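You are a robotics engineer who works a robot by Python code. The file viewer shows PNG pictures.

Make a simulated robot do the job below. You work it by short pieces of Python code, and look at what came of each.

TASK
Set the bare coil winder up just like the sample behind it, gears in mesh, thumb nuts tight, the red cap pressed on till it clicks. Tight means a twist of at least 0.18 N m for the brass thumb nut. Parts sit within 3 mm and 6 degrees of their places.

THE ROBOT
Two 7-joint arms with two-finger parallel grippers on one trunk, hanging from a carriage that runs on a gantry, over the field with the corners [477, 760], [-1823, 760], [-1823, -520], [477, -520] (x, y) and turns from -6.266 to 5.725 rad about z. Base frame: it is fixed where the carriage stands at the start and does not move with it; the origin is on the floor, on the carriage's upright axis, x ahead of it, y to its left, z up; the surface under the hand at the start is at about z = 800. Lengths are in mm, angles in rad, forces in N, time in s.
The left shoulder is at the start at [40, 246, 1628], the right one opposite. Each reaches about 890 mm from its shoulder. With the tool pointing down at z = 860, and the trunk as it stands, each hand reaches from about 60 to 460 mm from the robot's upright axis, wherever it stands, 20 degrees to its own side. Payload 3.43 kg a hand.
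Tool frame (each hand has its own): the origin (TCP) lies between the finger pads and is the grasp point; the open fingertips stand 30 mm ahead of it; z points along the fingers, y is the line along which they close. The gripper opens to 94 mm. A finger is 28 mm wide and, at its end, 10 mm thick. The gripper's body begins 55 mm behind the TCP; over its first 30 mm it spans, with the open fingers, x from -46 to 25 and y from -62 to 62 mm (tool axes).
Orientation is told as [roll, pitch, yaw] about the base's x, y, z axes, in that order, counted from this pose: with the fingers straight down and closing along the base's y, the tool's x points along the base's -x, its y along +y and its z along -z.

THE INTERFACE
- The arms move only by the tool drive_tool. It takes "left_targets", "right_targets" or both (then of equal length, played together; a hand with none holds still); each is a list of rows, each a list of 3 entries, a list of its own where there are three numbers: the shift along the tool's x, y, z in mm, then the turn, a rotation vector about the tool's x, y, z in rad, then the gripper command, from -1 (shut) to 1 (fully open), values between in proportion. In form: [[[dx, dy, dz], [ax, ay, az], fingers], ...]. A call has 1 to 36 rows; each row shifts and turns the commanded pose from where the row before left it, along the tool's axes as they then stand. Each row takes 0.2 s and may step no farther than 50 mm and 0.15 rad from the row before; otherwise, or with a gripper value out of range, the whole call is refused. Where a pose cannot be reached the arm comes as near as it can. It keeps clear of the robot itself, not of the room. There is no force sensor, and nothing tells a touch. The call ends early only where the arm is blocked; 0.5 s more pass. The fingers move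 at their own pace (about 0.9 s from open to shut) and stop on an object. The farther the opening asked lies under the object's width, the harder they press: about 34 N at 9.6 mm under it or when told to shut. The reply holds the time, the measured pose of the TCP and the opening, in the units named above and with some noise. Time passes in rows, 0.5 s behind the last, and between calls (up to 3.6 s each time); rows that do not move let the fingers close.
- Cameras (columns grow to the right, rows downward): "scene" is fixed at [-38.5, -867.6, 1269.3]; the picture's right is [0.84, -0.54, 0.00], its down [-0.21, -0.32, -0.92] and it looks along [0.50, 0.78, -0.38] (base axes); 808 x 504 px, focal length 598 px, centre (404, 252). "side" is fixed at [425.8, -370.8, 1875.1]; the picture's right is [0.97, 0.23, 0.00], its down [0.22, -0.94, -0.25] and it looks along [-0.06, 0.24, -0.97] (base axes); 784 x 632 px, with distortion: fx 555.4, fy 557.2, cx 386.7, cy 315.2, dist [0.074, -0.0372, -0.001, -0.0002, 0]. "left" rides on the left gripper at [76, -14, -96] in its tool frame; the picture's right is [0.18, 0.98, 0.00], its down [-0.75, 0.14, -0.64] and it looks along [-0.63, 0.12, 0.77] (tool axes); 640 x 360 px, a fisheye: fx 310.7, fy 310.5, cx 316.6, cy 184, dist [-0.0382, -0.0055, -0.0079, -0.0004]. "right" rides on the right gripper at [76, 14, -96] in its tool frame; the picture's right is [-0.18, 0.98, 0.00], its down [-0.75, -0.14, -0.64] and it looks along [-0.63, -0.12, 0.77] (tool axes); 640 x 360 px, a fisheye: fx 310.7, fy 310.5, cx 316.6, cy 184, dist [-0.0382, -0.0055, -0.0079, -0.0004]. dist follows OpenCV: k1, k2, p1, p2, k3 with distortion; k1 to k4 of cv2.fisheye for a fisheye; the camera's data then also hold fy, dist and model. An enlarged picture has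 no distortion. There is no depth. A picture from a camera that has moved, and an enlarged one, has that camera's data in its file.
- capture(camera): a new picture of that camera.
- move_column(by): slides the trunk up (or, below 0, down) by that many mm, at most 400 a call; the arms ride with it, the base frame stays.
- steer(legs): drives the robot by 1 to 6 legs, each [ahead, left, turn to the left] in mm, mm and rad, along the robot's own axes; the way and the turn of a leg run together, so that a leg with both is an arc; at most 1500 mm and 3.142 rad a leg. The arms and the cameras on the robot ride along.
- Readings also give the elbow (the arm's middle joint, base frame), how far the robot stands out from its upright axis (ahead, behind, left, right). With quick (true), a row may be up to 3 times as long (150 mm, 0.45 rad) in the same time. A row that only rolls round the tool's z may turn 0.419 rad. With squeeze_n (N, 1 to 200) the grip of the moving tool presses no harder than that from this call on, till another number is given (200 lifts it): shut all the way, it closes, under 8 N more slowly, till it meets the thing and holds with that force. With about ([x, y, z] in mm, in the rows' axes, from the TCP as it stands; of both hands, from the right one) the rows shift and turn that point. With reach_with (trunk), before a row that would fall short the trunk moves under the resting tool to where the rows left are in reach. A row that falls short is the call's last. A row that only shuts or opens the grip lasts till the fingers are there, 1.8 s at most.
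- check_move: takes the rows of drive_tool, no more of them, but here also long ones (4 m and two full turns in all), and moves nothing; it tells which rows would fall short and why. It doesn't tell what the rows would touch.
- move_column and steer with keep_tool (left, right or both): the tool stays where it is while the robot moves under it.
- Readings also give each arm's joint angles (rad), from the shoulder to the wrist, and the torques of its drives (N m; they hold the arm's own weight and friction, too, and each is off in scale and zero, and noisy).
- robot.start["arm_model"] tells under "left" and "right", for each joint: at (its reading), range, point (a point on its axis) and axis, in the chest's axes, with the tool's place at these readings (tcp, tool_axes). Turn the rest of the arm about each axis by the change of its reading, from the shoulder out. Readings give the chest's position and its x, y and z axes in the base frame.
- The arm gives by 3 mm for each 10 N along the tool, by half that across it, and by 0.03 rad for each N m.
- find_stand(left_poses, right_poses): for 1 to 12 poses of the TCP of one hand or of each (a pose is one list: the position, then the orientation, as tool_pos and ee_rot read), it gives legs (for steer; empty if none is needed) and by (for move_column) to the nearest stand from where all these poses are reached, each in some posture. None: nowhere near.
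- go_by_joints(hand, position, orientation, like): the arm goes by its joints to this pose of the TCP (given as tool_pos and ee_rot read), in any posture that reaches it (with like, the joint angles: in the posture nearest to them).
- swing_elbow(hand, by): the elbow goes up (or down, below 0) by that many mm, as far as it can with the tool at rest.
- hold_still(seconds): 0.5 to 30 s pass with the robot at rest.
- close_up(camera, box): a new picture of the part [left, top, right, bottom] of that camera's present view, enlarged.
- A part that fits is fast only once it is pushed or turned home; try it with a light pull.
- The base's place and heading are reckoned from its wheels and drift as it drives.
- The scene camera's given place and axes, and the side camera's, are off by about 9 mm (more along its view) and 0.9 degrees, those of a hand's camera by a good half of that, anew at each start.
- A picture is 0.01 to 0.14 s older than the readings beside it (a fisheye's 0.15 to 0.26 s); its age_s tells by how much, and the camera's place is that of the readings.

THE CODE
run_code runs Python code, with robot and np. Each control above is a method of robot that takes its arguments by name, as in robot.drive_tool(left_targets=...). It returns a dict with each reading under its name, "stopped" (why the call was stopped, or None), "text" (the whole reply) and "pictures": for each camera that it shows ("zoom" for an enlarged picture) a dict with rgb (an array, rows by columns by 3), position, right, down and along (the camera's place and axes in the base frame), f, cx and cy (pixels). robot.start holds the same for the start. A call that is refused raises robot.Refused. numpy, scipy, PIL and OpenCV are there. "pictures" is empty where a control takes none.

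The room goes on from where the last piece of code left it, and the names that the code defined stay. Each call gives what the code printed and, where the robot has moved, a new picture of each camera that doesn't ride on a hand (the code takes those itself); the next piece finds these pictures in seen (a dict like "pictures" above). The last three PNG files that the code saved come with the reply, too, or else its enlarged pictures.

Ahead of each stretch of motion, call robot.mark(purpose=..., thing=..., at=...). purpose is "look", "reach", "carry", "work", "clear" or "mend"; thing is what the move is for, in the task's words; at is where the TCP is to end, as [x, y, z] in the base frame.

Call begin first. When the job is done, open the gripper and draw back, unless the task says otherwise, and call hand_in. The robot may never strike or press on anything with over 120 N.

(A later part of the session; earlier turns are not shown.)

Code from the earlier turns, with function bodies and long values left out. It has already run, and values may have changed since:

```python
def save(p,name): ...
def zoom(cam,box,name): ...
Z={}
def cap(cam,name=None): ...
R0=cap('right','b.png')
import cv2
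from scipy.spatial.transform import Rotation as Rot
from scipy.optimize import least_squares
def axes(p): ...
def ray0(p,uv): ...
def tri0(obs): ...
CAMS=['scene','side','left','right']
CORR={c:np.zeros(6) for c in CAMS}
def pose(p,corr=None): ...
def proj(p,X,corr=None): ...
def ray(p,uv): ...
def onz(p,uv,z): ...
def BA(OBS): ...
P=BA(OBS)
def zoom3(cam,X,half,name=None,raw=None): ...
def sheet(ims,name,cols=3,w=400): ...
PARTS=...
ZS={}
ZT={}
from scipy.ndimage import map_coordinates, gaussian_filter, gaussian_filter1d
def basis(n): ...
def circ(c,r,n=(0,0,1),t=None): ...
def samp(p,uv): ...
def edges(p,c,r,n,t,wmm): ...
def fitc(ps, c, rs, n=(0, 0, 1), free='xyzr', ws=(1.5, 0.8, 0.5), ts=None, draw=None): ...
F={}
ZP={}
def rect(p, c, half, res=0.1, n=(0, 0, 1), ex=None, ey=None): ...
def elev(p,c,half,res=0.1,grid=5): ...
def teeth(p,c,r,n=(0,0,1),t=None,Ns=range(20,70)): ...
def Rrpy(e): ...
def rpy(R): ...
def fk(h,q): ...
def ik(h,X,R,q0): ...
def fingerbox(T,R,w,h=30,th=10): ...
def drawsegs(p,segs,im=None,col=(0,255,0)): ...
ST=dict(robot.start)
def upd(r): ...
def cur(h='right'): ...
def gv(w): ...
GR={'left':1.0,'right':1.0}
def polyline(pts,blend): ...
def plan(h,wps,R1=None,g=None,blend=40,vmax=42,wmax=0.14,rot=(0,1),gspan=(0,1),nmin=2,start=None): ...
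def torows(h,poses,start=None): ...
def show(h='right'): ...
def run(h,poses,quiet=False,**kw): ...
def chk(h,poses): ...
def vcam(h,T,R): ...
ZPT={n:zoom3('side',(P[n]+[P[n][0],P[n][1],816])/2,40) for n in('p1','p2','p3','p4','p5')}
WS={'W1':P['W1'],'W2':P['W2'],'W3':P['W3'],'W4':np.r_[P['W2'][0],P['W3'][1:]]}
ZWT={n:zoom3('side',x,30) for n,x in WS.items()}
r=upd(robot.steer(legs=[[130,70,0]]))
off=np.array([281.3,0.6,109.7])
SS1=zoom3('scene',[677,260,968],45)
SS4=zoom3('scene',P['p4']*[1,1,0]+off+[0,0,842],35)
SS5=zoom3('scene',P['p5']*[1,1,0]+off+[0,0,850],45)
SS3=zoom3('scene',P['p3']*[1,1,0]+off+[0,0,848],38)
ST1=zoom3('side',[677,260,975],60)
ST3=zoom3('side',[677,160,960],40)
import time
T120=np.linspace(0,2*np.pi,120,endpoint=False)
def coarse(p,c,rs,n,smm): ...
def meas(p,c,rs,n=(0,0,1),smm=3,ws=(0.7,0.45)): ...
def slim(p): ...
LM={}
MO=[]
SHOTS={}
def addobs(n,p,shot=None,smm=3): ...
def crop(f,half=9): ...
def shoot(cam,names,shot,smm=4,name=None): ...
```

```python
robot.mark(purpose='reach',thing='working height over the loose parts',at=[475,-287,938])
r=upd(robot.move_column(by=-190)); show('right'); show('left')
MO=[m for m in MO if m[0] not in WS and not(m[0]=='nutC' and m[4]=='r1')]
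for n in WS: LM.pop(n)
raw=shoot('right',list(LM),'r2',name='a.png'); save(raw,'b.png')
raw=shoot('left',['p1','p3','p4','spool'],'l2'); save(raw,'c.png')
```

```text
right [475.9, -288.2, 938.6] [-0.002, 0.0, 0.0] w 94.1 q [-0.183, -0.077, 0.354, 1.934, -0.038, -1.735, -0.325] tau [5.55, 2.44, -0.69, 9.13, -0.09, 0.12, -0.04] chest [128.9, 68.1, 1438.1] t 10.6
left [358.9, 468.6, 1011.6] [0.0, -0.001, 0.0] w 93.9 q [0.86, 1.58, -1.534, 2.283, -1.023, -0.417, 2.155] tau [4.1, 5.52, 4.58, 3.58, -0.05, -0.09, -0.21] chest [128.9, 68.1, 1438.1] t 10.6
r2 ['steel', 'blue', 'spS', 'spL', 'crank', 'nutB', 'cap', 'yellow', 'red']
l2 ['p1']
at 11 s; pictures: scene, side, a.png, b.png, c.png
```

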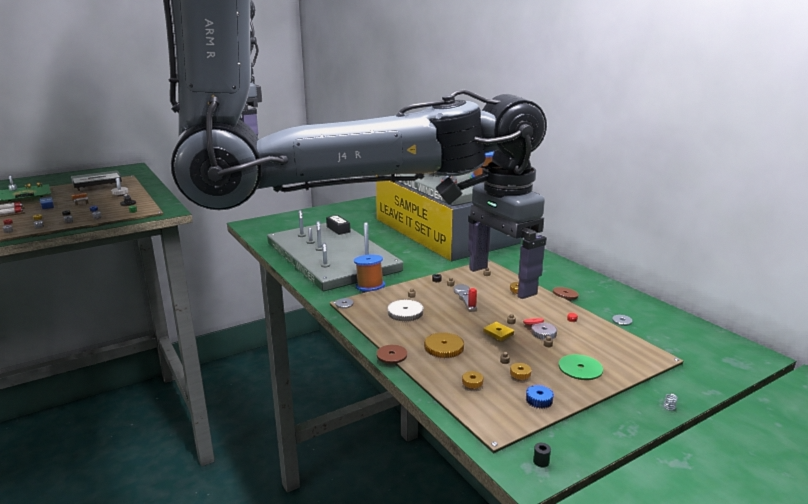

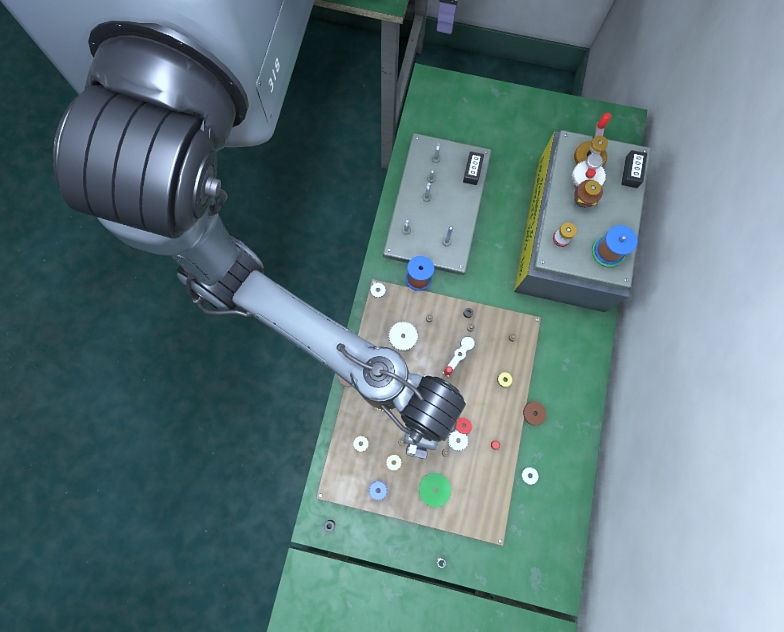

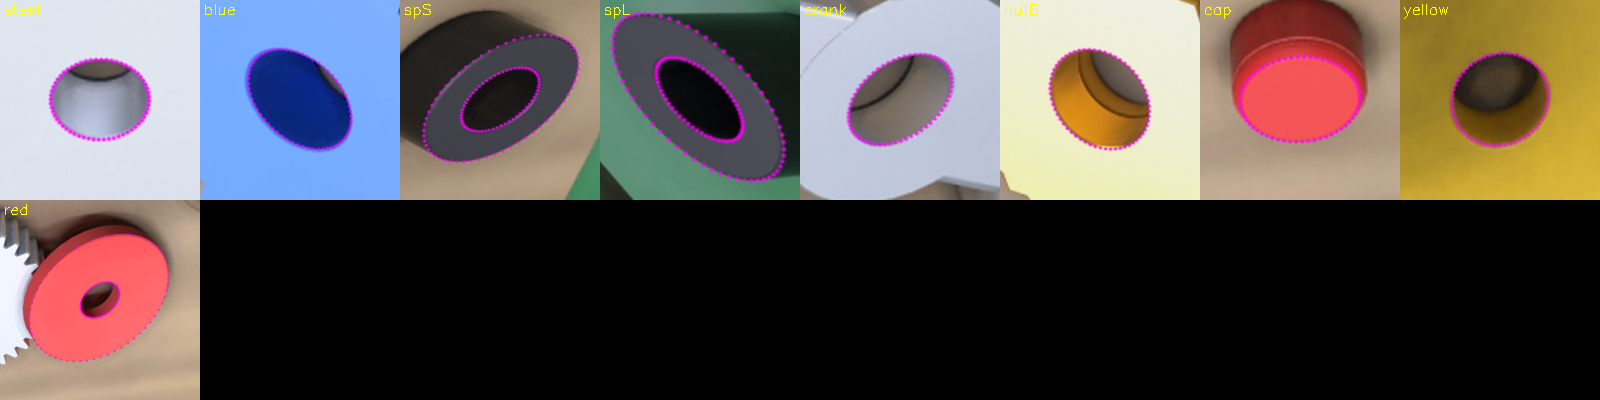

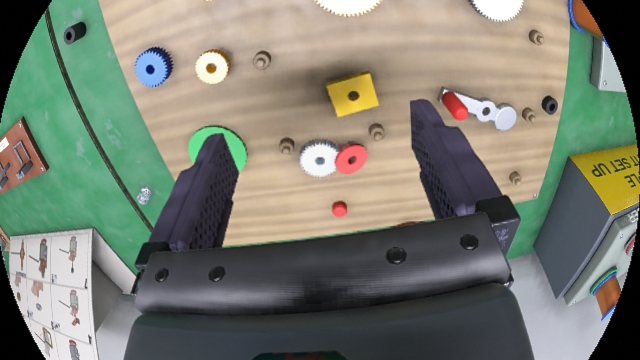

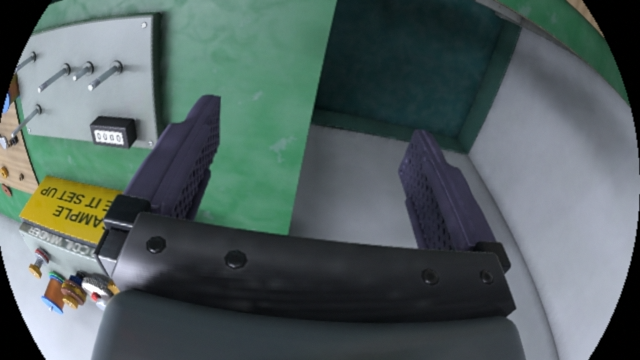

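```python
from scipy.sparse import lil_matrix
SD={}  # per-shot pose delta in base axes (dt, rotvec about camera)
def pose(p,corr=None,sd=None):
    c=(corr or CORR)[p['cam']]
    if '_A' not in p: p['_A']=axes(p)
    A=p['_A']; o=np.array(p['position'],float)+A@c[:3]; A=A@Rot.from_rotvec(c[3:]).as_matrix()
    d=p.get('delta')
    if d is not None: o=o+d[:3]; A=Rot.from_rotvec(d[3:]).as_matrix()@A
    return o,A
FO=[]  # fingertip observations: (slim picture, uv, px per mm, shot, point in tool frame)
def BA2(verbose=True):
    names=[n for n in LM if sum(m[0]==n for m in MO)>=2]; shots=sorted({m[4] for m in MO if m[4]}); obs=[m for m in MO if m[0] in names]
    ni={n:i for i,n in enumerate(names)}; si={s:i for i,s in enumerate(shots)}; o1=24; o2=24+6*len(shots)
    def res(v):
        corr={c:v[6*i:6*i+6] for i,c in enumerate(CAMS)}; D=v[o1:o2].reshape(-1,6); X=v[o2:].reshape(-1,3); r=[]
        for n,p,uv,sc,s in obs:
            if s: p['delta']=D[si[s]]
            r+=list((proj(p,X[ni[n]],corr)-uv)/sc/0.06)
        for p,uv,sc,s,pt in FO:
            T,R=SHOTS[s]['T']; d=D[si[s]]; oc=np.array(SHOTS[s]['raw']['position']); x=oc+d[:3]+Rot.from_rotvec(d[3:]).as_matrix()@(T+R@pt-oc)
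            if p['cam']==SHOTS[s]['cam']: p['delta']=d
            r+=list((proj(p,x,corr)-uv)/sc/0.3)
        for c in CAMS: r+=list(corr[c]/((1 if c in('scene','side') else .55)*np.array([5,5,9,.009,.009,.009])))
        r+=list((D/np.array([.8,.8,.8,.002,.002,.002])).ravel())
        r.append((np.linalg.norm((X[ni['p1']]-X[ni['p3']])[:2])-90)/SCW)
        return np.array(r)
    v0=np.r_[np.concatenate([CORR[c] for c in CAMS]),np.concatenate([SD.get(s,np.zeros(6)) for s in shots]),np.concatenate([LM[n]['c'] for n in names])]
    s=least_squares(res,v0,loss='soft_l1',x_scale='jac',max_nfev=40); v=s.x; res(v)
    for i,c in enumerate(CAMS): CORR[c]=v[6*i:6*i+6].copy()
    for k in shots: SD[k]=v[o1+6*si[k]:o1+6*si[k]+6].copy()
    for n in names: LM[n]['c']=v[o2+3*ni[n]:o2+3*ni[n]+3].copy()
    e=s.fun[:2*len(obs)].reshape(-1,2)*0.06
    if verbose:
        for c in CAMS: print(c,CORR[c][:3],np.degrees(CORR[c][3:]))
        for k in shots: print(k,SD[k][:3],np.degrees(SD[k][3:]))
        print('median mm',np.median(np.linalg.norm(e,axis=1)),'outliers',[(m[0],m[4] or m[1]['cam'],x.round(2).tolist()) for m,x in zip(obs,e) if np.linalg.norm(x)>.25])
        if FO: print('finger res',(s.fun[2*len(obs):2*len(obs)+2*len(FO)]*.3).reshape(-1,2).round(2).tolist())
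SCW=10
t=time.time(); BA2(); print(time.time()-t)
for n in LM: print(n,LM[n]['c'])
T,R=cur(); raw=SHOTS['r2']['raw']
FZ=[zoom3('right',T+[0,50,-26],20,raw=raw),zoom3('right',T+[0,-50,-26],20,raw=raw),zoom3('scene',T+[0,50,-22],20),zoom3('scene',T+[0,-50,-22],20)]
def bright(im,g=0.55): return (255*(im/255.)**g).astype(np.uint8)
sg=fingerbox(T,R,94)
sheet([drawsegs(p,sg,bright(p['rgb'])) for p in FZ[:2]],'a.png',2,640)
T2=T+SD['r2'][:3]; sg=fingerbox(T2,R,94)
sheet([drawsegs(p,sg,bright(p['rgb'])) for p in FZ[2:]],'b.png',2,808)
```

```text
scene [-3.18  5.1   3.56] [ 0.35 -0.97 -0.26]
side [ 0.94 -2.6   6.66] [ 0.03  0.61 -0.21]
left [-0.49  0.37  1.35] [-0.02  0.48 -0.02]
right [-0.8   1.22 -4.43] [-0.21 -0.11  0.16]
l1 [0.55 0.02 0.14] [ 0.02 -0.04  0.07]
l2 [-0.46 -0.05 -0.15] [ 0.01  0.04 -0.03]
r1 [0.87 0.74 0.22] [-0.05  0.05 -0.08]
r2 [-0.86 -0.95 -0.09] [ 0.04 -0.09  0.04]
median mm 0.01810491101109766 outliers []
12.517093658447266
brass [ 406.4  -252.96  811.85]
steel [ 558.51 -300.99  811.99]
white [ 415.1  -132.3   811.96]
blue [ 434.69 -420.59  814.71]
spS [529.68 -56.38 812.06]
spL [ 364.7  -498.12  815.51]
crank [ 530.19 -141.34  810.02]
nutA [ 384.47 -348.7   814.74]
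nutB [ 451.16 -367.06  814.83]
nutC [ 622.63 -170.01  815.11]
cap [ 627.71 -292.55  811.59]
brownA [ 331.4  -230.18  806.71]
brownB [ 690.5  -217.68  804.44]
yellow [ 500.97 -263.13  809.82]
washA [344.98 -51.56 805.84]
washB [ 700.83 -330.72  800.  ]
red [ 563.37 -272.14  811.55]
green [ 535.29 -395.92  805.82]
spool [418.53  -2.06 850.89]
p1 [396.74 250.14 873.37]
p3 [396.81 160.14 876.34]
p4 [371.95  80.03 863.15]
at 11 s; pictures: a.png, b.png
```

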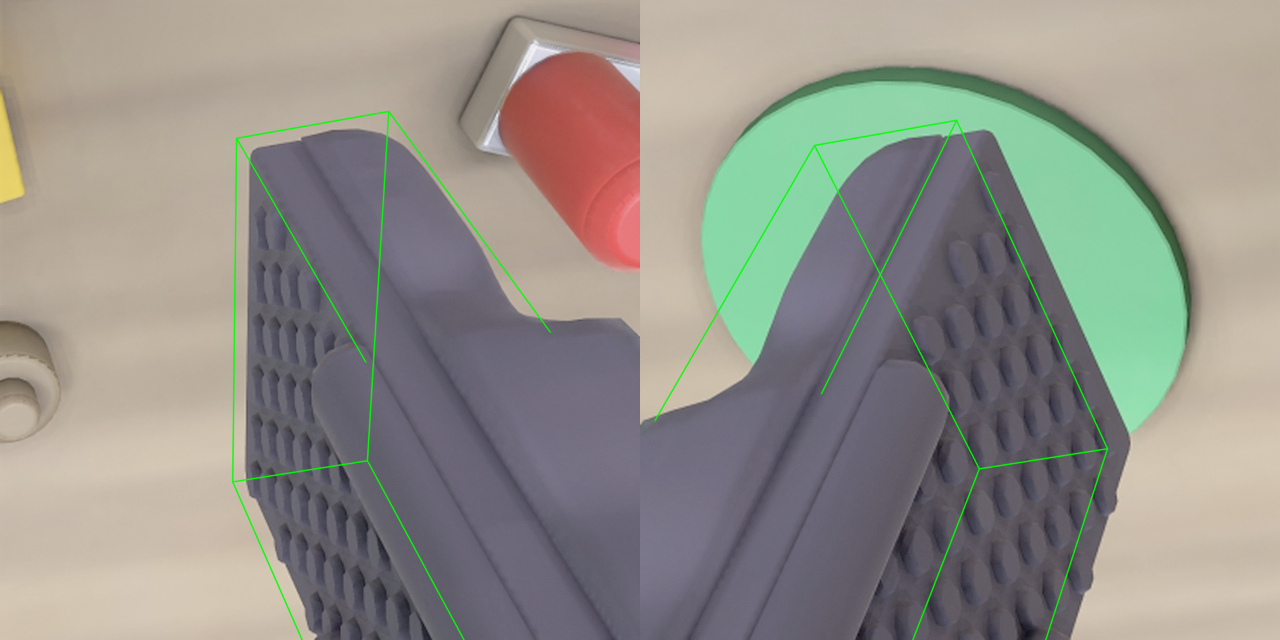

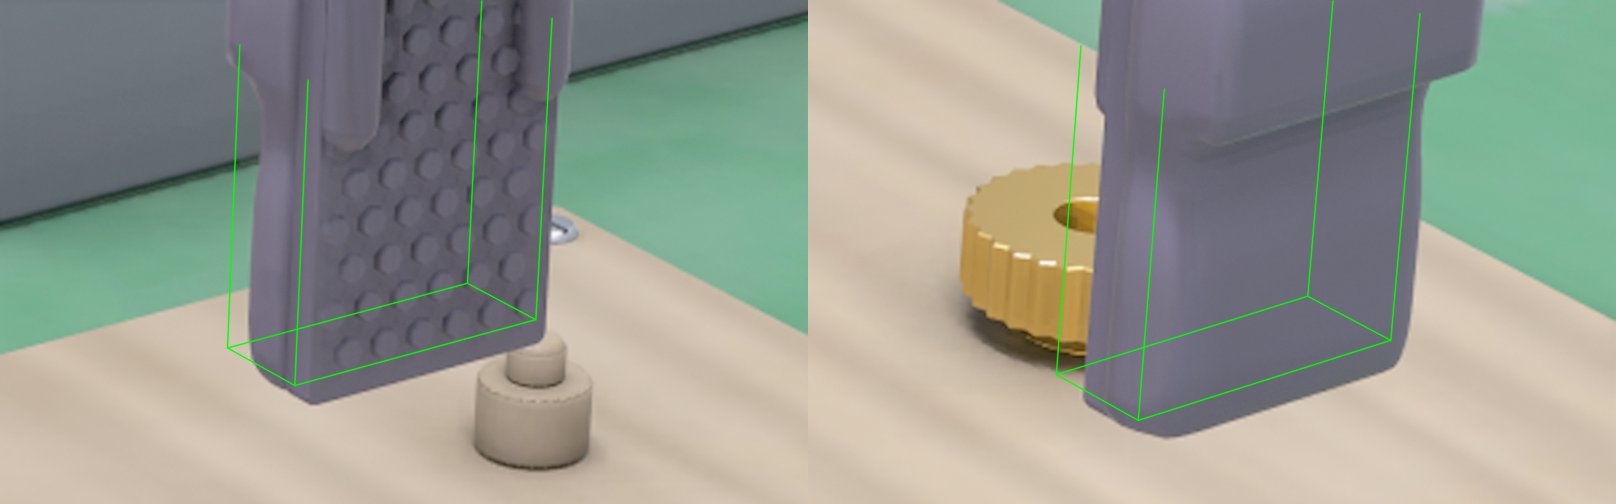

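```python
def scl(p,X): o,A=pose(p); return p['f']/((X-o)@A[:,2])
def setFO(hw,yy):
    FO.clear()
    for p,uv,pt in((FZ[0],(251,149),(hw,yy,30)),(FZ[0],(246,494),(-hw,yy,30)),(FZ[1],(351,129),(hw,-yy,30)),(FZ[1],(490,440),(-hw,-yy,30)),(FZ[2],(314,404),(hw,yy,30)),(FZ[2],(545,342),(-hw,yy,30)),(FZ[3],(276,404),(hw,-yy,30))):
        FO.append((slim(p),np.array(uv,float),scl(p,T+R@np.array(pt)),'r2',np.array(pt,float)))
setFO(13.7,47.0); SCW=0.1
BA2()
for n in LM: print(n,LM[n]['c'])
def tri(obs):
    A=np.zeros((3,3));b=np.zeros(3)
    for p,uv in obs:
        o,d=ray(p,uv); M=np.eye(3)-np.outer(d,d); A+=M;b+=M@o
    return np.linalg.solve(A,b)
for i,j in((0,4),(1,5),(2,6)): print(R.T@(tri([FO[i][:2],FO[j][:2]])-T-SD['r2'][:3]))
```

```text
scene [-5.54  1.41  1.88] [ 0.25 -0.9  -0.28]
side [-0.67 -4.29  4.92] [-0.05  0.58 -0.15]
left [-0.95  0.28 -0.61] [ 0.01  0.33 -0.05]
right [-1.54  1.51 -8.14] [-0.21 -0.24  0.12]
l1 [0.54 0.1  0.08] [ 0.03 -0.03  0.08]
l2 [-0.5  -0.18 -0.06] [-0.01  0.04 -0.04]
r1 [1.05 0.9  0.05] [-0.02  0.05 -0.08]
r2 [-0.74 -1.15 -0.03] [ 0.06 -0.1   0.04]
median mm 0.017811373541061257 outliers []
finger res [[-1.07, 0.24], [-1.07, -1.07], [0.12, -0.05], [0.28, 0.14], [-0.15, 0.13], [0.2, -0.17], [-0.76, -0.49]]
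brass [ 404.21 -253.9   815.24]
steel [ 556.06 -302.02  815.44]
white [ 413.01 -133.41  815.1 ]
blue [ 432.31 -421.33  818.41]
spS [527.52 -57.69 815.03]
spL [ 362.35 -498.68  819.36]
crank [ 527.94 -142.56  813.16]
nutA [ 382.22 -349.49  818.31]
nutB [ 448.8  -367.89  818.42]
nutC [ 620.22 -171.27  818.29]
cap [ 625.16 -293.66  815.02]
brownA [ 329.33 -231.1   810.07]
brownB [ 687.94 -218.96  807.71]
yellow [ 498.64 -264.16  813.21]
washA [343.05 -52.71 808.85]
washB [ 698.14 -331.86  803.5 ]
red [ 560.94 -273.21  814.95]
green [ 532.79 -396.8   809.46]
spool [416.58  -3.26 853.71]
p1 [395.07 248.76 875.67]
p3 [395.05 158.83 878.8 ]
p4 [370.14  78.82 865.79]
[12.95 48.22 30.36]
[-15.46  48.65  30.66]
[ 12.99 -47.3   30.52]
at 11 s; pictures: none, as the robot has not moved
```

```python
setFO(14.0,47.9); BA2()
for i,j in((0,4),(1,5),(2,6)): print(R.T@(tri([FO[i][:2],FO[j][:2]])-T-SD['r2'][:3]))
for n in LM: print(n,LM[n]['c'])
```

```text
scene [-5.02  1.69  0.12] [ 0.28 -0.97 -0.29]
side [-1.4  -4.04  3.3 ] [-0.02  0.56 -0.21]
left [-0.71 -0.06 -2.6 ] [ 0.01  0.41 -0.07]
right [-2.18  1.45 -9.15] [-0.21 -0.16  0.09]
l1 [0.47 0.06 0.15] [ 0.03 -0.04  0.09]
l2 [-0.52 -0.13 -0.1 ] [-0.    0.04 -0.04]
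r1 [1.15 0.88 0.13] [-0.04  0.05 -0.09]
r2 [-0.61 -1.05 -0.13] [ 0.05 -0.08  0.02]
median mm 0.0173892157246385 outliers []
finger res [[-0.06, 0.2], [-0.1, -0.77], [-0.12, 0.04], [0.17, 0.58], [-0.55, 0.16], [0.24, -0.24], [-0.2, 0.08]]
[13.7  47.92 29.8 ]
[-14.74  48.38  30.09]
[ 13.64 -47.73  30.01]
brass [ 403.5  -254.14  815.61]
steel [ 555.58 -302.13  815.77]
white [ 412.17 -133.51  815.56]
blue [ 431.82 -421.73  818.66]
spS [526.71 -57.59 815.55]
spL [ 361.86 -499.25  819.57]
crank [ 527.24 -142.53  813.61]
nutA [ 381.59 -349.87  818.61]
nutB [ 448.27 -368.21  818.71]
nutC [ 619.65 -171.18  818.72]
cap [ 624.75 -293.69  815.34]
brownA [ 328.51 -231.39  810.45]
brownB [ 687.51 -218.84  808.09]
yellow [ 498.05 -264.3   813.56]
washA [342.05 -52.81 809.36]
washB [ 697.85 -331.84  803.79]
red [ 560.43 -273.29  815.3 ]
green [ 532.38 -397.05  809.72]
spool [415.6   -3.25 854.32]
p1 [393.77 248.94 876.49]
p3 [393.86 158.95 879.56]
p4 [369.01  78.84 866.48]
at 11 s; pictures: none, as the robot has not moved
```

```python
POST={n:LM[n]['c'].copy() for n in('p1','p3','p4')}
POST['p2']=np.array([393.8,202.95,851.5]); POST['p5']=np.array([454,73.9,891.5])
ims=[]
for n in('p1','p2','p3','p4','p5'):
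    c=np.r_[POST[n][:2],825.5]
    f=fitc([ZPT[n]],c,[8.8],free='xyr',ws=(.6,.4),ts=[np.radians(np.r_[np.arange(-150,50,3),np.arange(130,210,3)])]); 
    g=meas(ZPT[n],POST[n],[2.9 if n in('p1','p3','p4') else 2.3],smm=1); h=meas(ZP[n],POST[n],[2.9 if n in('p1','p3','p4') else 2.4],smm=0)
    print(n,'collar',f['c'],f['r'],'top',tri([(ZPT[n],g['uv']),(ZP[n],h['uv'])]),g['r'],h['r'])
    e=elev(ZP[n],np.r_[POST[n][:2],POST[n][2]-5],12,.06,grid=2); cv2.line(e,(200,0),(200,400),(0,255,0),1); ims.append(e)
sheet(ims,'a.png',5,400)
sp=tri([(Z['s3'],(718,219)),(Z['t3'],(538,569))]); print('spring',sp)
def grid(im,half,step=5):
    im=im.copy(); N=im.shape[0]; k=N/(2*half)
    for x in np.arange(-int(half//step)*step,half,step):
        u=int(round((x+half)*k)); cv2.line(im,(u,0),(u,10),(255,0,0),1); cv2.line(im,(0,u),(10,u),(255,0,0),1)
    cv2.drawMarker(im,(N//2,N//2),(255,0,255),cv2.MARKER_CROSS,20,1); return im
sheet([grid(rect(ZT['spring'],sp,16,.05),16),elev(ZS['spring'],sp-[0,0,8],16,.05,2),grid(rect(ZT['crank'],LM['crank']['c'],64,.2),64),elev(ZS['cap'],LM['cap']['c']-[0,0,5],16,.05,2),elev(ZS['nutB'],LM['nutB']['c']-[0,0,7],16,.05,2),elev(ZS['spL'],LM['spL']['c']-[0,0,10],16,.05,2)],'b.png',3,640)
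PEG=[]
for k,uv in(('t1',(371,269)),('t1',(534,307)),('t1',(698,345.5)),('t2',(219,193)),('t2',(176,405.5)),('t3',(379,89))):
    PEG.append(onz(Z[k],uv,822)); print(PEG[-1])
```

```text
p1 collar [393.81 248.68 825.5 ] [8.62] top [393.78 248.94 876.5 ] [2.96] [3.01]
p2 collar [393.84 202.63 825.5 ] [8.62] top [393.69 202.81 851.38] [2.49] [1.82]
p3 collar [393.93 158.78 825.5 ] [8.61] top [393.85 158.98 879.54] [2.96] [2.98]
p4 collar [369.06  78.61 825.5 ] [8.6] top [369.01  78.78 866.61] [2.97] [2.92]
p5 collar [454.02  73.83 825.5 ] [8.59] top [453.78  73.32 891.95] [2.45] [2.47]
spring [ 567.71 -511.84  815.52]
[453.79 -87.55 822.  ]
[536.38 -87.59 822.  ]
[618.89 -87.76 822.  ]
[ 536.72 -248.62  822.  ]
[ 536.97 -329.09  822.  ]
[ 454.27 -329.5   822.  ]
at 11 s; pictures: a.png, b.png
```

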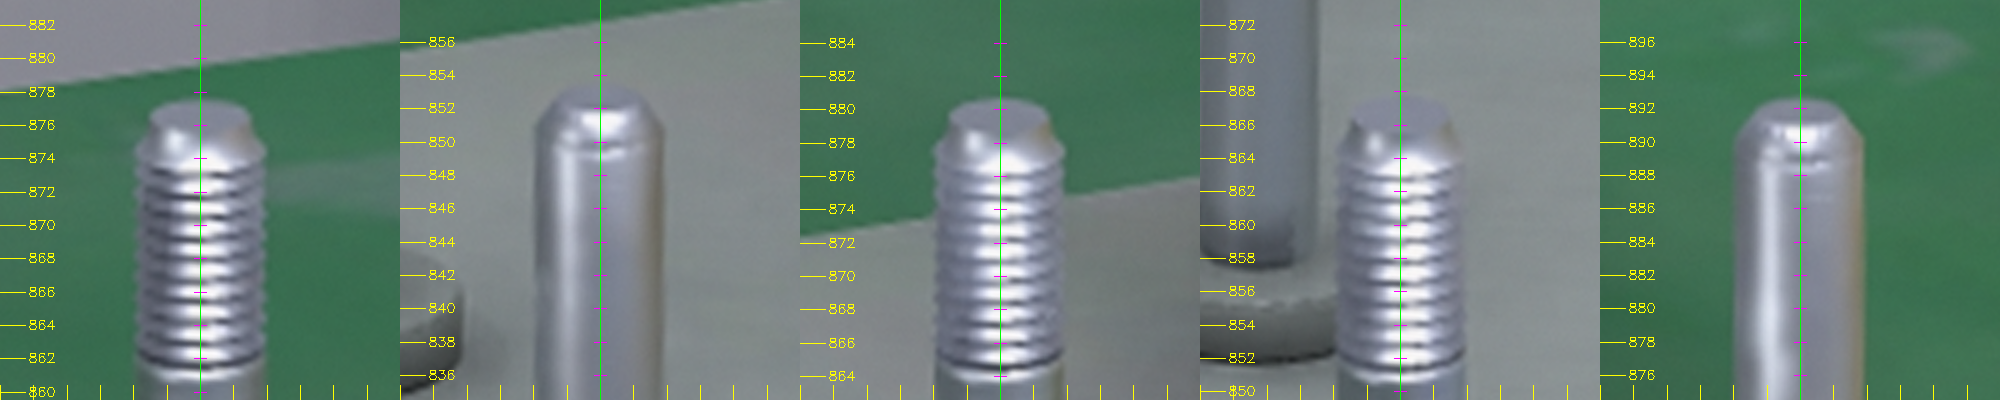

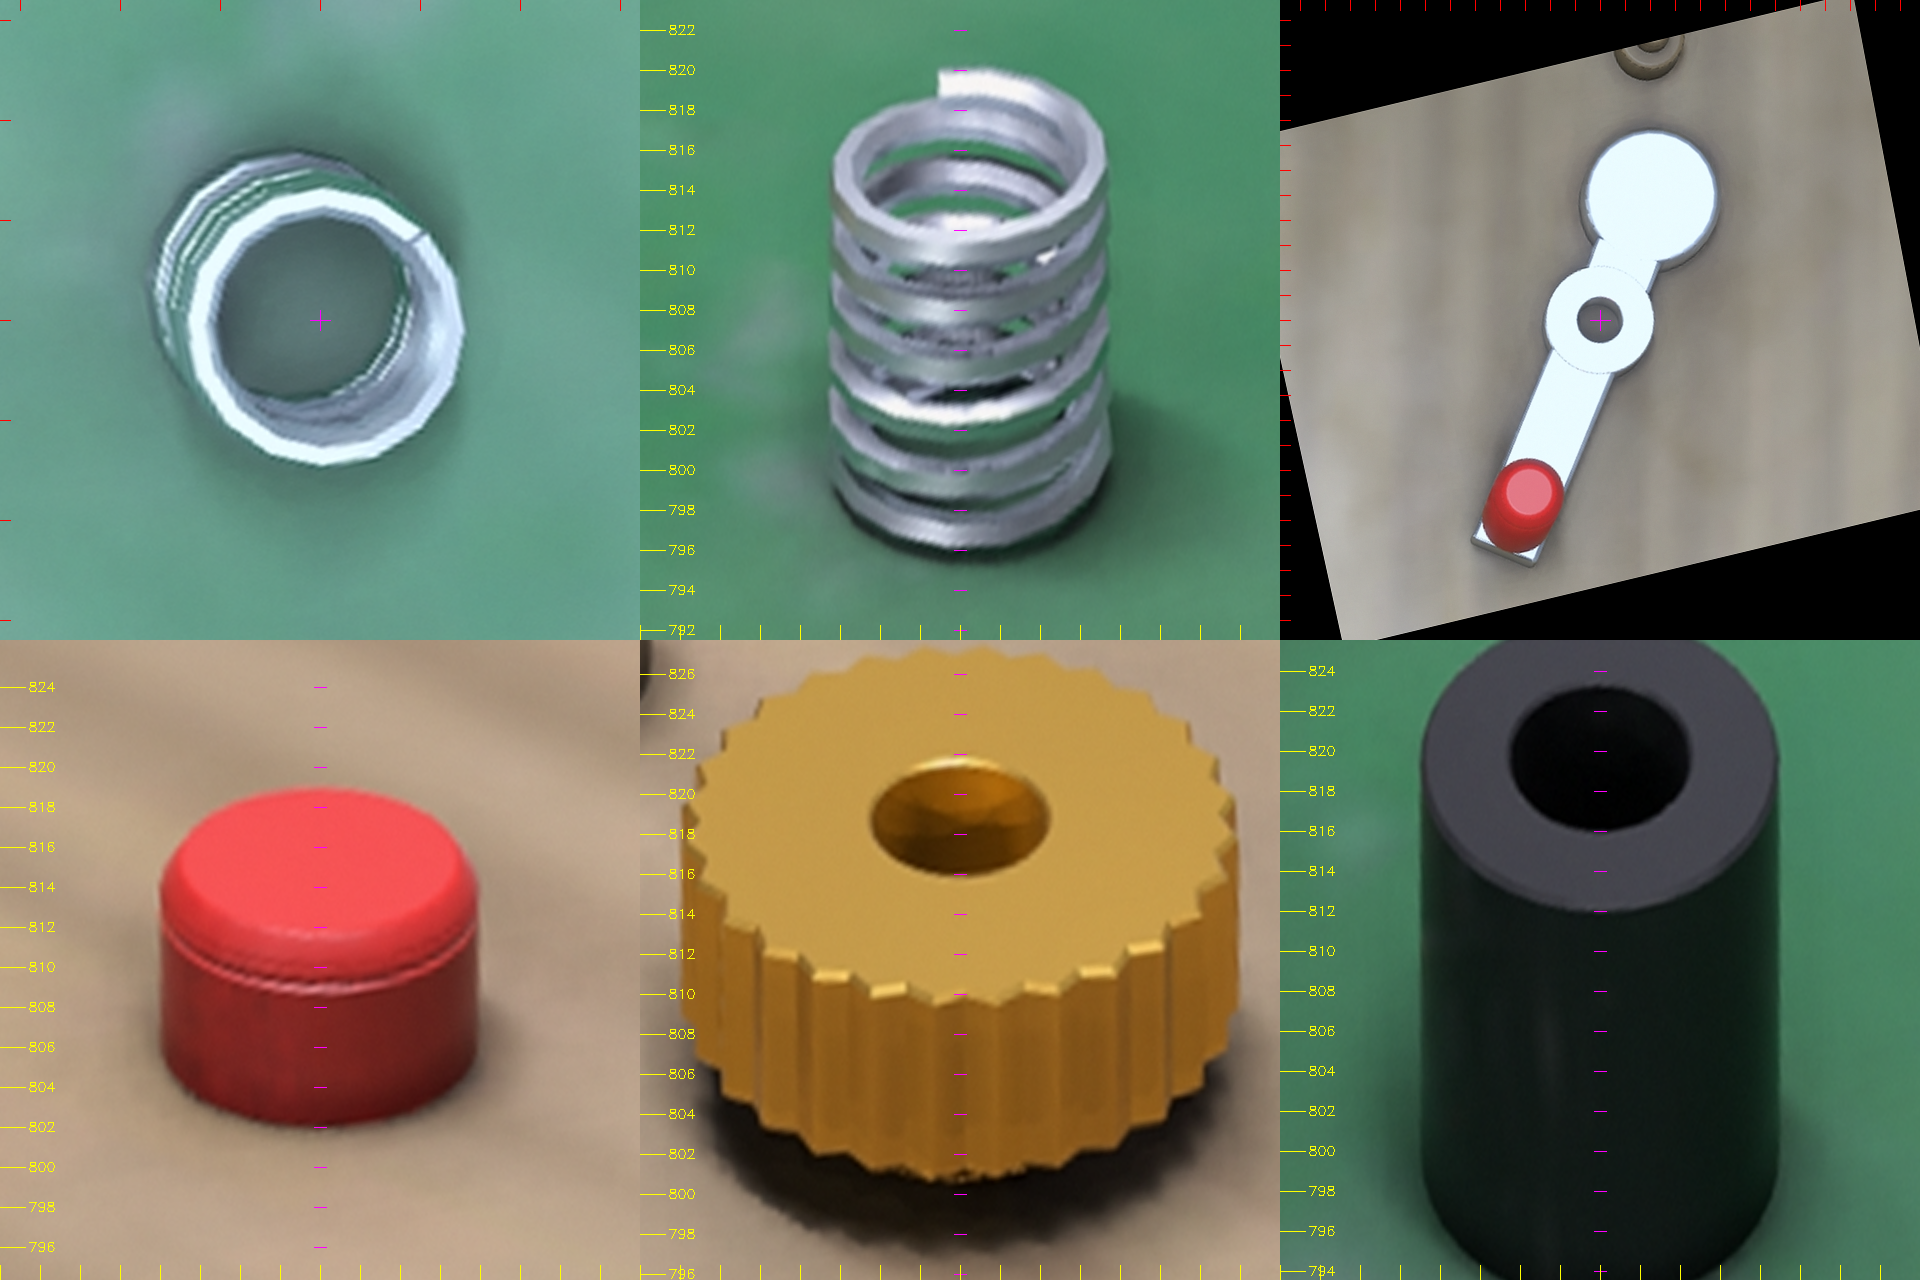

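```python
POST['p2']=np.array([393.82,202.9,851.5]); POST['p5']=np.array([454.0,74.0,891.5])
COL=825.5; TAB=799.8; BRD=805.6
LM['spring']=dict(c=np.array([568.0,-512.1,815.8]),r=[7],n=np.array([0,0,1.]))
_pose0=pose
def truepose(s):
    T,R=SHOTS[s]['T']; d=SD[s]; oc=np.array(SHOTS[s]['raw']['position']); M=Rot.from_rotvec(d[3:]).as_matrix(); return oc+d[:3]+M@(T-oc),M@R
HE={}
for h,s in(('right','r2'),('left','l2')):
    Tt,Rt=truepose(s); p=slim(SHOTS[s]['raw']); p['delta']=SD[s]; o,A=_pose0(p); HE[h]=(Rt.T@(o-Tt),Rt.T@A); print(h,HE[h][0],Tt,rpy(Rt)*1000)
def pose(p,corr=None,sd=None):
    if 'TR' in p:
        T,R=p['TR']; tc,Rc=HE[p['cam']]; return T+R@tc,R@Rc
    return _pose0(p,corr)
CMD={'right':(truepose('r2')[0],Rrpy([0,0,0]))}; OFFS=np.zeros(3); EST=[CMD['right'][0].copy(),CMD['right'][1].copy()]
def yawR(deg): return Rrpy([0,0,np.radians(deg)])
def P_(wps,R1=None,g=None,**kw): return plan('right',[np.array(w,float)-OFFS for w in wps],R1,None if g is None else (gv(g) if g>0 else -1),start=kw.pop('start',CMD['right']),**kw)
def go(poses,quiet=False,**kw):
    rows=torows('right',poses,CMD['right'])
    for i in range(0,len(rows),36):
        r=upd(robot.drive_tool(right_targets=rows[i:i+36],**kw))
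        if r.get('stopped'): print(r['text']); break
    CMD['right']=(np.array(poses[-1][0]),np.array(poses[-1][1])); GR['right']=float(poses[-1][2]); EST[:]=[CMD['right'][0]+OFFS,CMD['right'][1].copy()]
    if not quiet:
        print('rows',len(rows),'t',ST['time_s'],'est',EST[0],'read-est',cur()[0]-EST[0],'rot mrad',1000*Rot.from_matrix(cur()[1]@EST[1].T).as_rotvec(),'w',ST['right_grip_width'],'\n  q',ST['right_joint angles'],'tau',ST['right_joint torques'],'chest z',ST['chest position'][2],'elbow',ST['right_elbow'])
    return r
def chk(poses):
    r=robot.check_move(right_targets=torows('right',poses,CMD['right'])[:36]); print(len(poses),'rows:',r['text'])
def hold(g,n=1,start=None):
    X,R=start if start is not None else CMD['right']; return [(X,R,gv(g) if g>0 else -1)]*n
def rcam():
    p=slim(R0); p.pop('delta',None); p['cam']='right'; p['TR']=(EST[0].copy(),EST[1].copy()); return p
def rzoom(X,half):
    z=zoom3('right',X,half,raw=rcam()); z['TR']=(EST[0].copy(),EST[1].copy()); return z
def hidden(X,r=0):
    # is X hidden from the right camera by a finger or the body, or out of view
    T,R=EST; tc,_=HE['right']; x=R.T@(np.array(X)-T); w=ST['right_grip_width']
    uv=proj(rcam(),np.array(X,float))
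    if not(50<uv[0]<590 and 8<uv[1]<300): return True
    s=tc+np.linspace(0,1,120)[:,None]*(x-tc); m=r*np.linspace(0,1,120)
    fin=(np.abs(s[:,0])<14+m)&(np.abs(s[:,1])>w/2-m)&(np.abs(s[:,1])<w/2+np.where(s[:,2]>2,10,17)+m)&(s[:,2]<30+m)
    body=(s[:,0]<25+m)&(np.abs(s[:,1])<62)&(s[:,2]<-53+m)
    return bool((fin|body).any())
def observe(names,name=None,smm=2.5):
    obs=[];ims=[]
    for n in names:
        l=LM[n]
        if hidden(l['c'],min(l['r'])): continue
        try:
            z=rzoom(l['c'],max(l['r'])+9); f=meas(z,l['c'],l['r'],l['n'],smm)
        except Exception as e: print(n,'fail',e); continue
        if f['ok']:
            obs.append((n,slim(z),f['uv'],f['sc'],l['c'])); im=cv2.resize(crop(f,max(l['r'])+4),(200,200)); cv2.putText(im,n,(3,14),0,.5,(255,255,0),1); ims.append(im)
    if name and ims: sheet(ims,name,8,200)
    return obs
def locate(obs,srot=.002,spos=1.,apply=True):
    global OFFS
    T0,R0c=CMD['right'][0]+OFFS,CMD['right'][1]
    def res(v):
        TR=(T0+v[:3],Rot.from_rotvec(v[3:]).as_matrix()@R0c); r=[]
        for n,p,uv,sc,X in obs: p['TR']=TR; r+=list((proj(p,X)-uv)/sc/.06)
        return np.r_[r,v[:3]/spos,v[3:]/srot]
    s=least_squares(res,np.zeros(6),loss='soft_l1',x_scale=[1,1,1,.002,.002,.002]); v=s.x; res(v)
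    sd=np.sqrt(np.diag(np.linalg.inv(s.jac.T@s.jac)))
    print('locate: dT',v[:3],'dR mrad',1000*v[3:],'sd',sd[:3],{o[0]:round(float(np.linalg.norm(s.fun[2*i:2*i+2])*.06),2) for i,o in enumerate(obs)})
    if apply: OFFS=OFFS+v[:3]; EST[:]=[T0+v[:3],Rot.from_rotvec(v[3:]).as_matrix()@R0c]; print('  true',EST[0],'OFFS',OFFS)
    return v
LOOSE=[n for n in PARTS if n!='spring']
NT={'brass':56,'steel':36,'white':56,'blue':32}
PH={n:teeth(ZT[n],LM[n]['c'],NT[n]/2+.2,Ns=[NT[n]])[1] for n in NT}; print(PH)
def gapyaw(n,want):
    # yaw near `want` at which the closing axis (yaw+90) meets a tooth gap
    pt=360/NT[n]; y0=PH[n]+pt/2-90; return y0+pt*round((want-y0)/pt)
yb=gapyaw('brass',75); print(yb)
c=LM['brass']['c']; ps=P_([[c[0],c[1],905],[c[0],c[1],862]],yawR(yb),74,rot=(0,.9),blend=30); chk(ps)
```

```text
right [  81.96   14.33 -104.69] [ 475.43 -289.12  938.57] [-1.07 -1.46  0.42]
left [ 77.87 -16.51 -99.53] [ 358.32  468.41 1011.44] [-0.06 -0.24 -0.68]
{'brass': np.float64(-1.5579036488073166), 'steel': np.float64(0.9904552149286521), 'white': np.float64(-3.066791012804573), 'blue': np.float64(2.870886891982961)}
72.37066777976412
14 rows: every row is in reach
at 11 s; pictures: scene, side
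```

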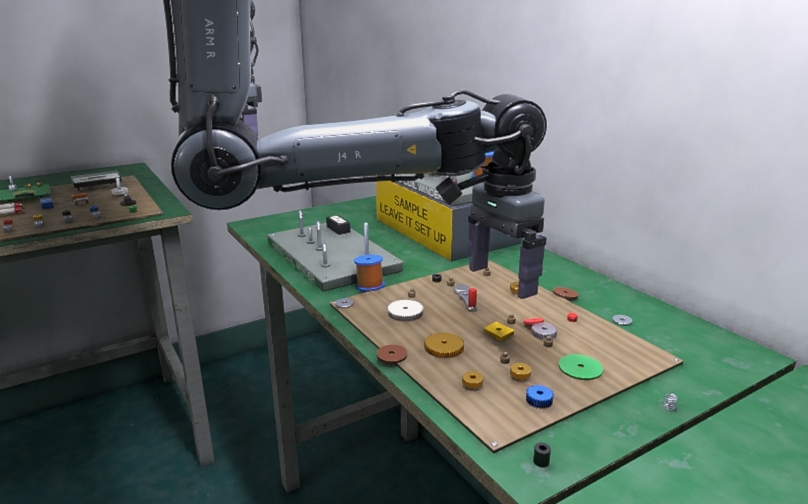

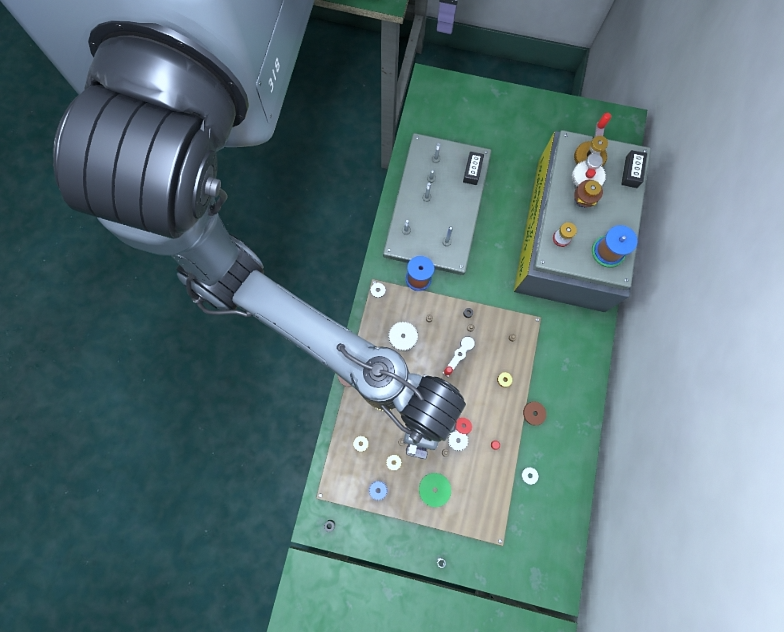

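```python
robot.mark(purpose='reach',thing='brass gear',at=[c[0],c[1],837])
go(ps)
obs=observe(LOOSE,'a.png'); v=locate(obs)
raw=cap('right','b.png')
```

```text
rows 14 t 13.9 est [ 403.5  -254.14  862.  ] read-est [-0.3   1.54 -0.2 ] rot mrad [ 1.91 -0.6   1.89] w 73.9 
  q [-0.382, -0.11, 0.391, 1.883, -0.541, -1.475, -1.129] tau [1.42, 0.7, -0.17, 9.05, -0.18, 0.08, -0.11] chest z 1438.0 elbow [69.2, -152.5, 1112.4]
locate: dT [ 0.47  1.3  -0.22] dR mrad [ 2.32 -1.39  1.04] sd [0.07 0.09 0.1 ] {'brass': 0.06, 'steel': 0.05, 'cap': 0.04, 'brownA': 0.01, 'red': 0.03, 'green': 0.1}
  true [ 403.97 -252.84  861.78] OFFS [ 0.47  1.3  -0.22]
at 14 s; pictures: scene, side, a.png, b.png
```

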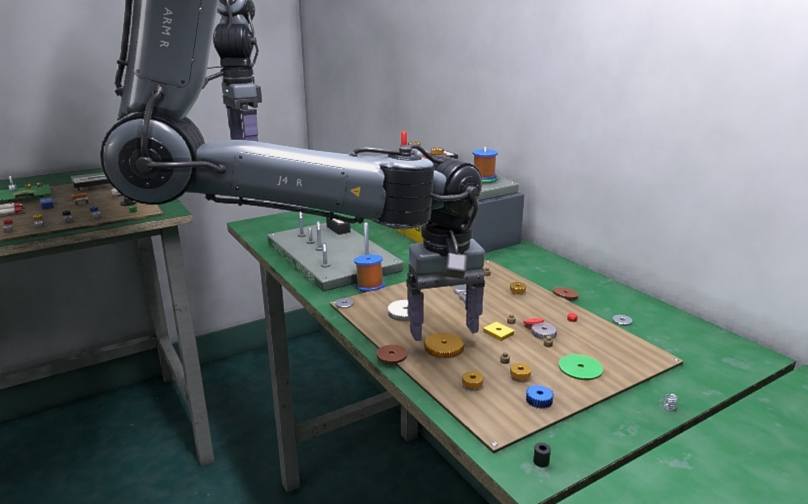

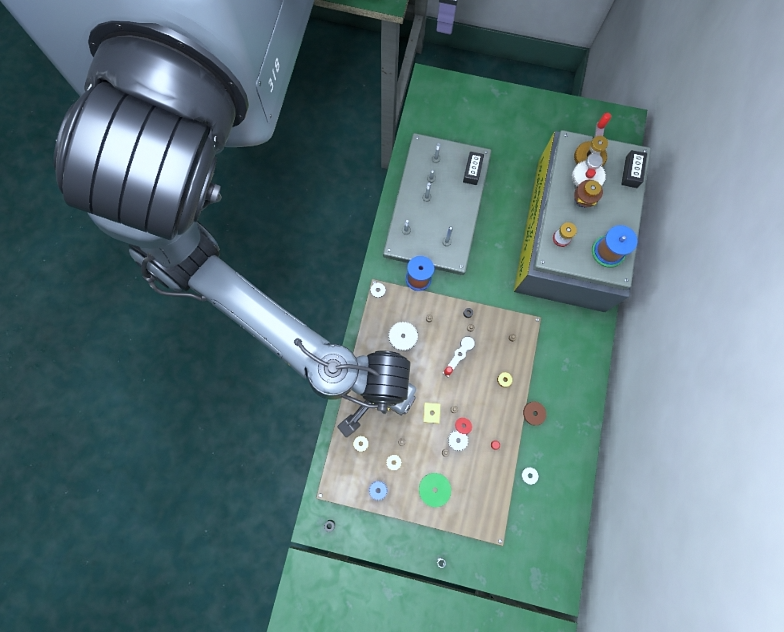

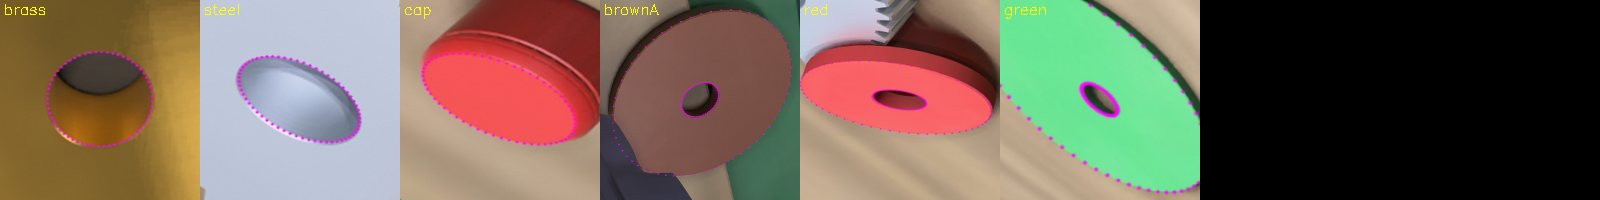

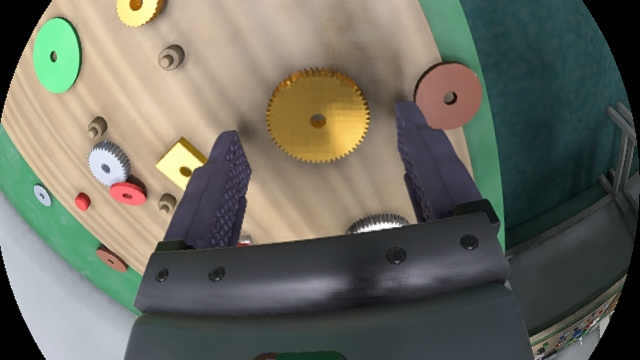

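```python
zs=zoom3('scene',EST[0]-[0,0,30],35); im1=drawsegs(zs,fingerbox(*EST,73.9+1.8),bright(zs['rgb']))
go(P_([[c[0],c[1],BRD+31.5]],nmin=4))
obs=observe(LOOSE); v=locate(obs)
zs=zoom3('scene',c-[0,0,3],30); im2=drawsegs(zs,fingerbox(*EST,73.9+1.8),bright(zs['rgb']))
go(hold(0),squeeze_n=15)
zs=zoom3('scene',c-[0,0,3],30)
sheet([im1,im2,zs['rgb']],'a.png',2,808)
zr=rzoom(c,36); save(zr,'b.png')
```

```text
rows 4 t 15.2 est [ 403.5  -254.14  837.1 ] read-est [-2.3   0.24 -1.3 ] rot mrad [2.21 0.35 0.89] w 73.9 
  q [-0.387, -0.052, 0.342, 1.803, -0.51, -1.4, -1.098] tau [1.29, 2.02, -0.11, 8.9, -0.07, 0.15, -0.08] chest z 1438.0 elbow [69.5, -171.4, 1114.5]
locate: dT [-1.53 -0.22 -0.13] dR mrad [ 1.09 -0.71  0.45] sd [0.05 0.08 0.07] {'brass': 0.09, 'steel': 0.07, 'nutB': 0.04, 'cap': 0.05, 'brownA': 0.04, 'red': 0.04}
  true [ 401.97 -254.36  836.97] OFFS [-1.05  1.08 -0.34]
rows 1 t 16.7 est [ 401.97 -254.36  836.97] read-est [-0.77  0.46 -1.27] rot mrad [ 1.91 -0.6   0.89] w 54.8 
  q [-0.387, -0.052, 0.342, 1.803, -0.508, -1.4, -1.098] tau [1.57, 1.66, 0.04, 8.94, -0.09, 0.03, -0.07] chest z 1438.0 elbow [69.5, -171.4, 1114.5]
at 17 s; pictures: scene, side, a.png, b.png
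```

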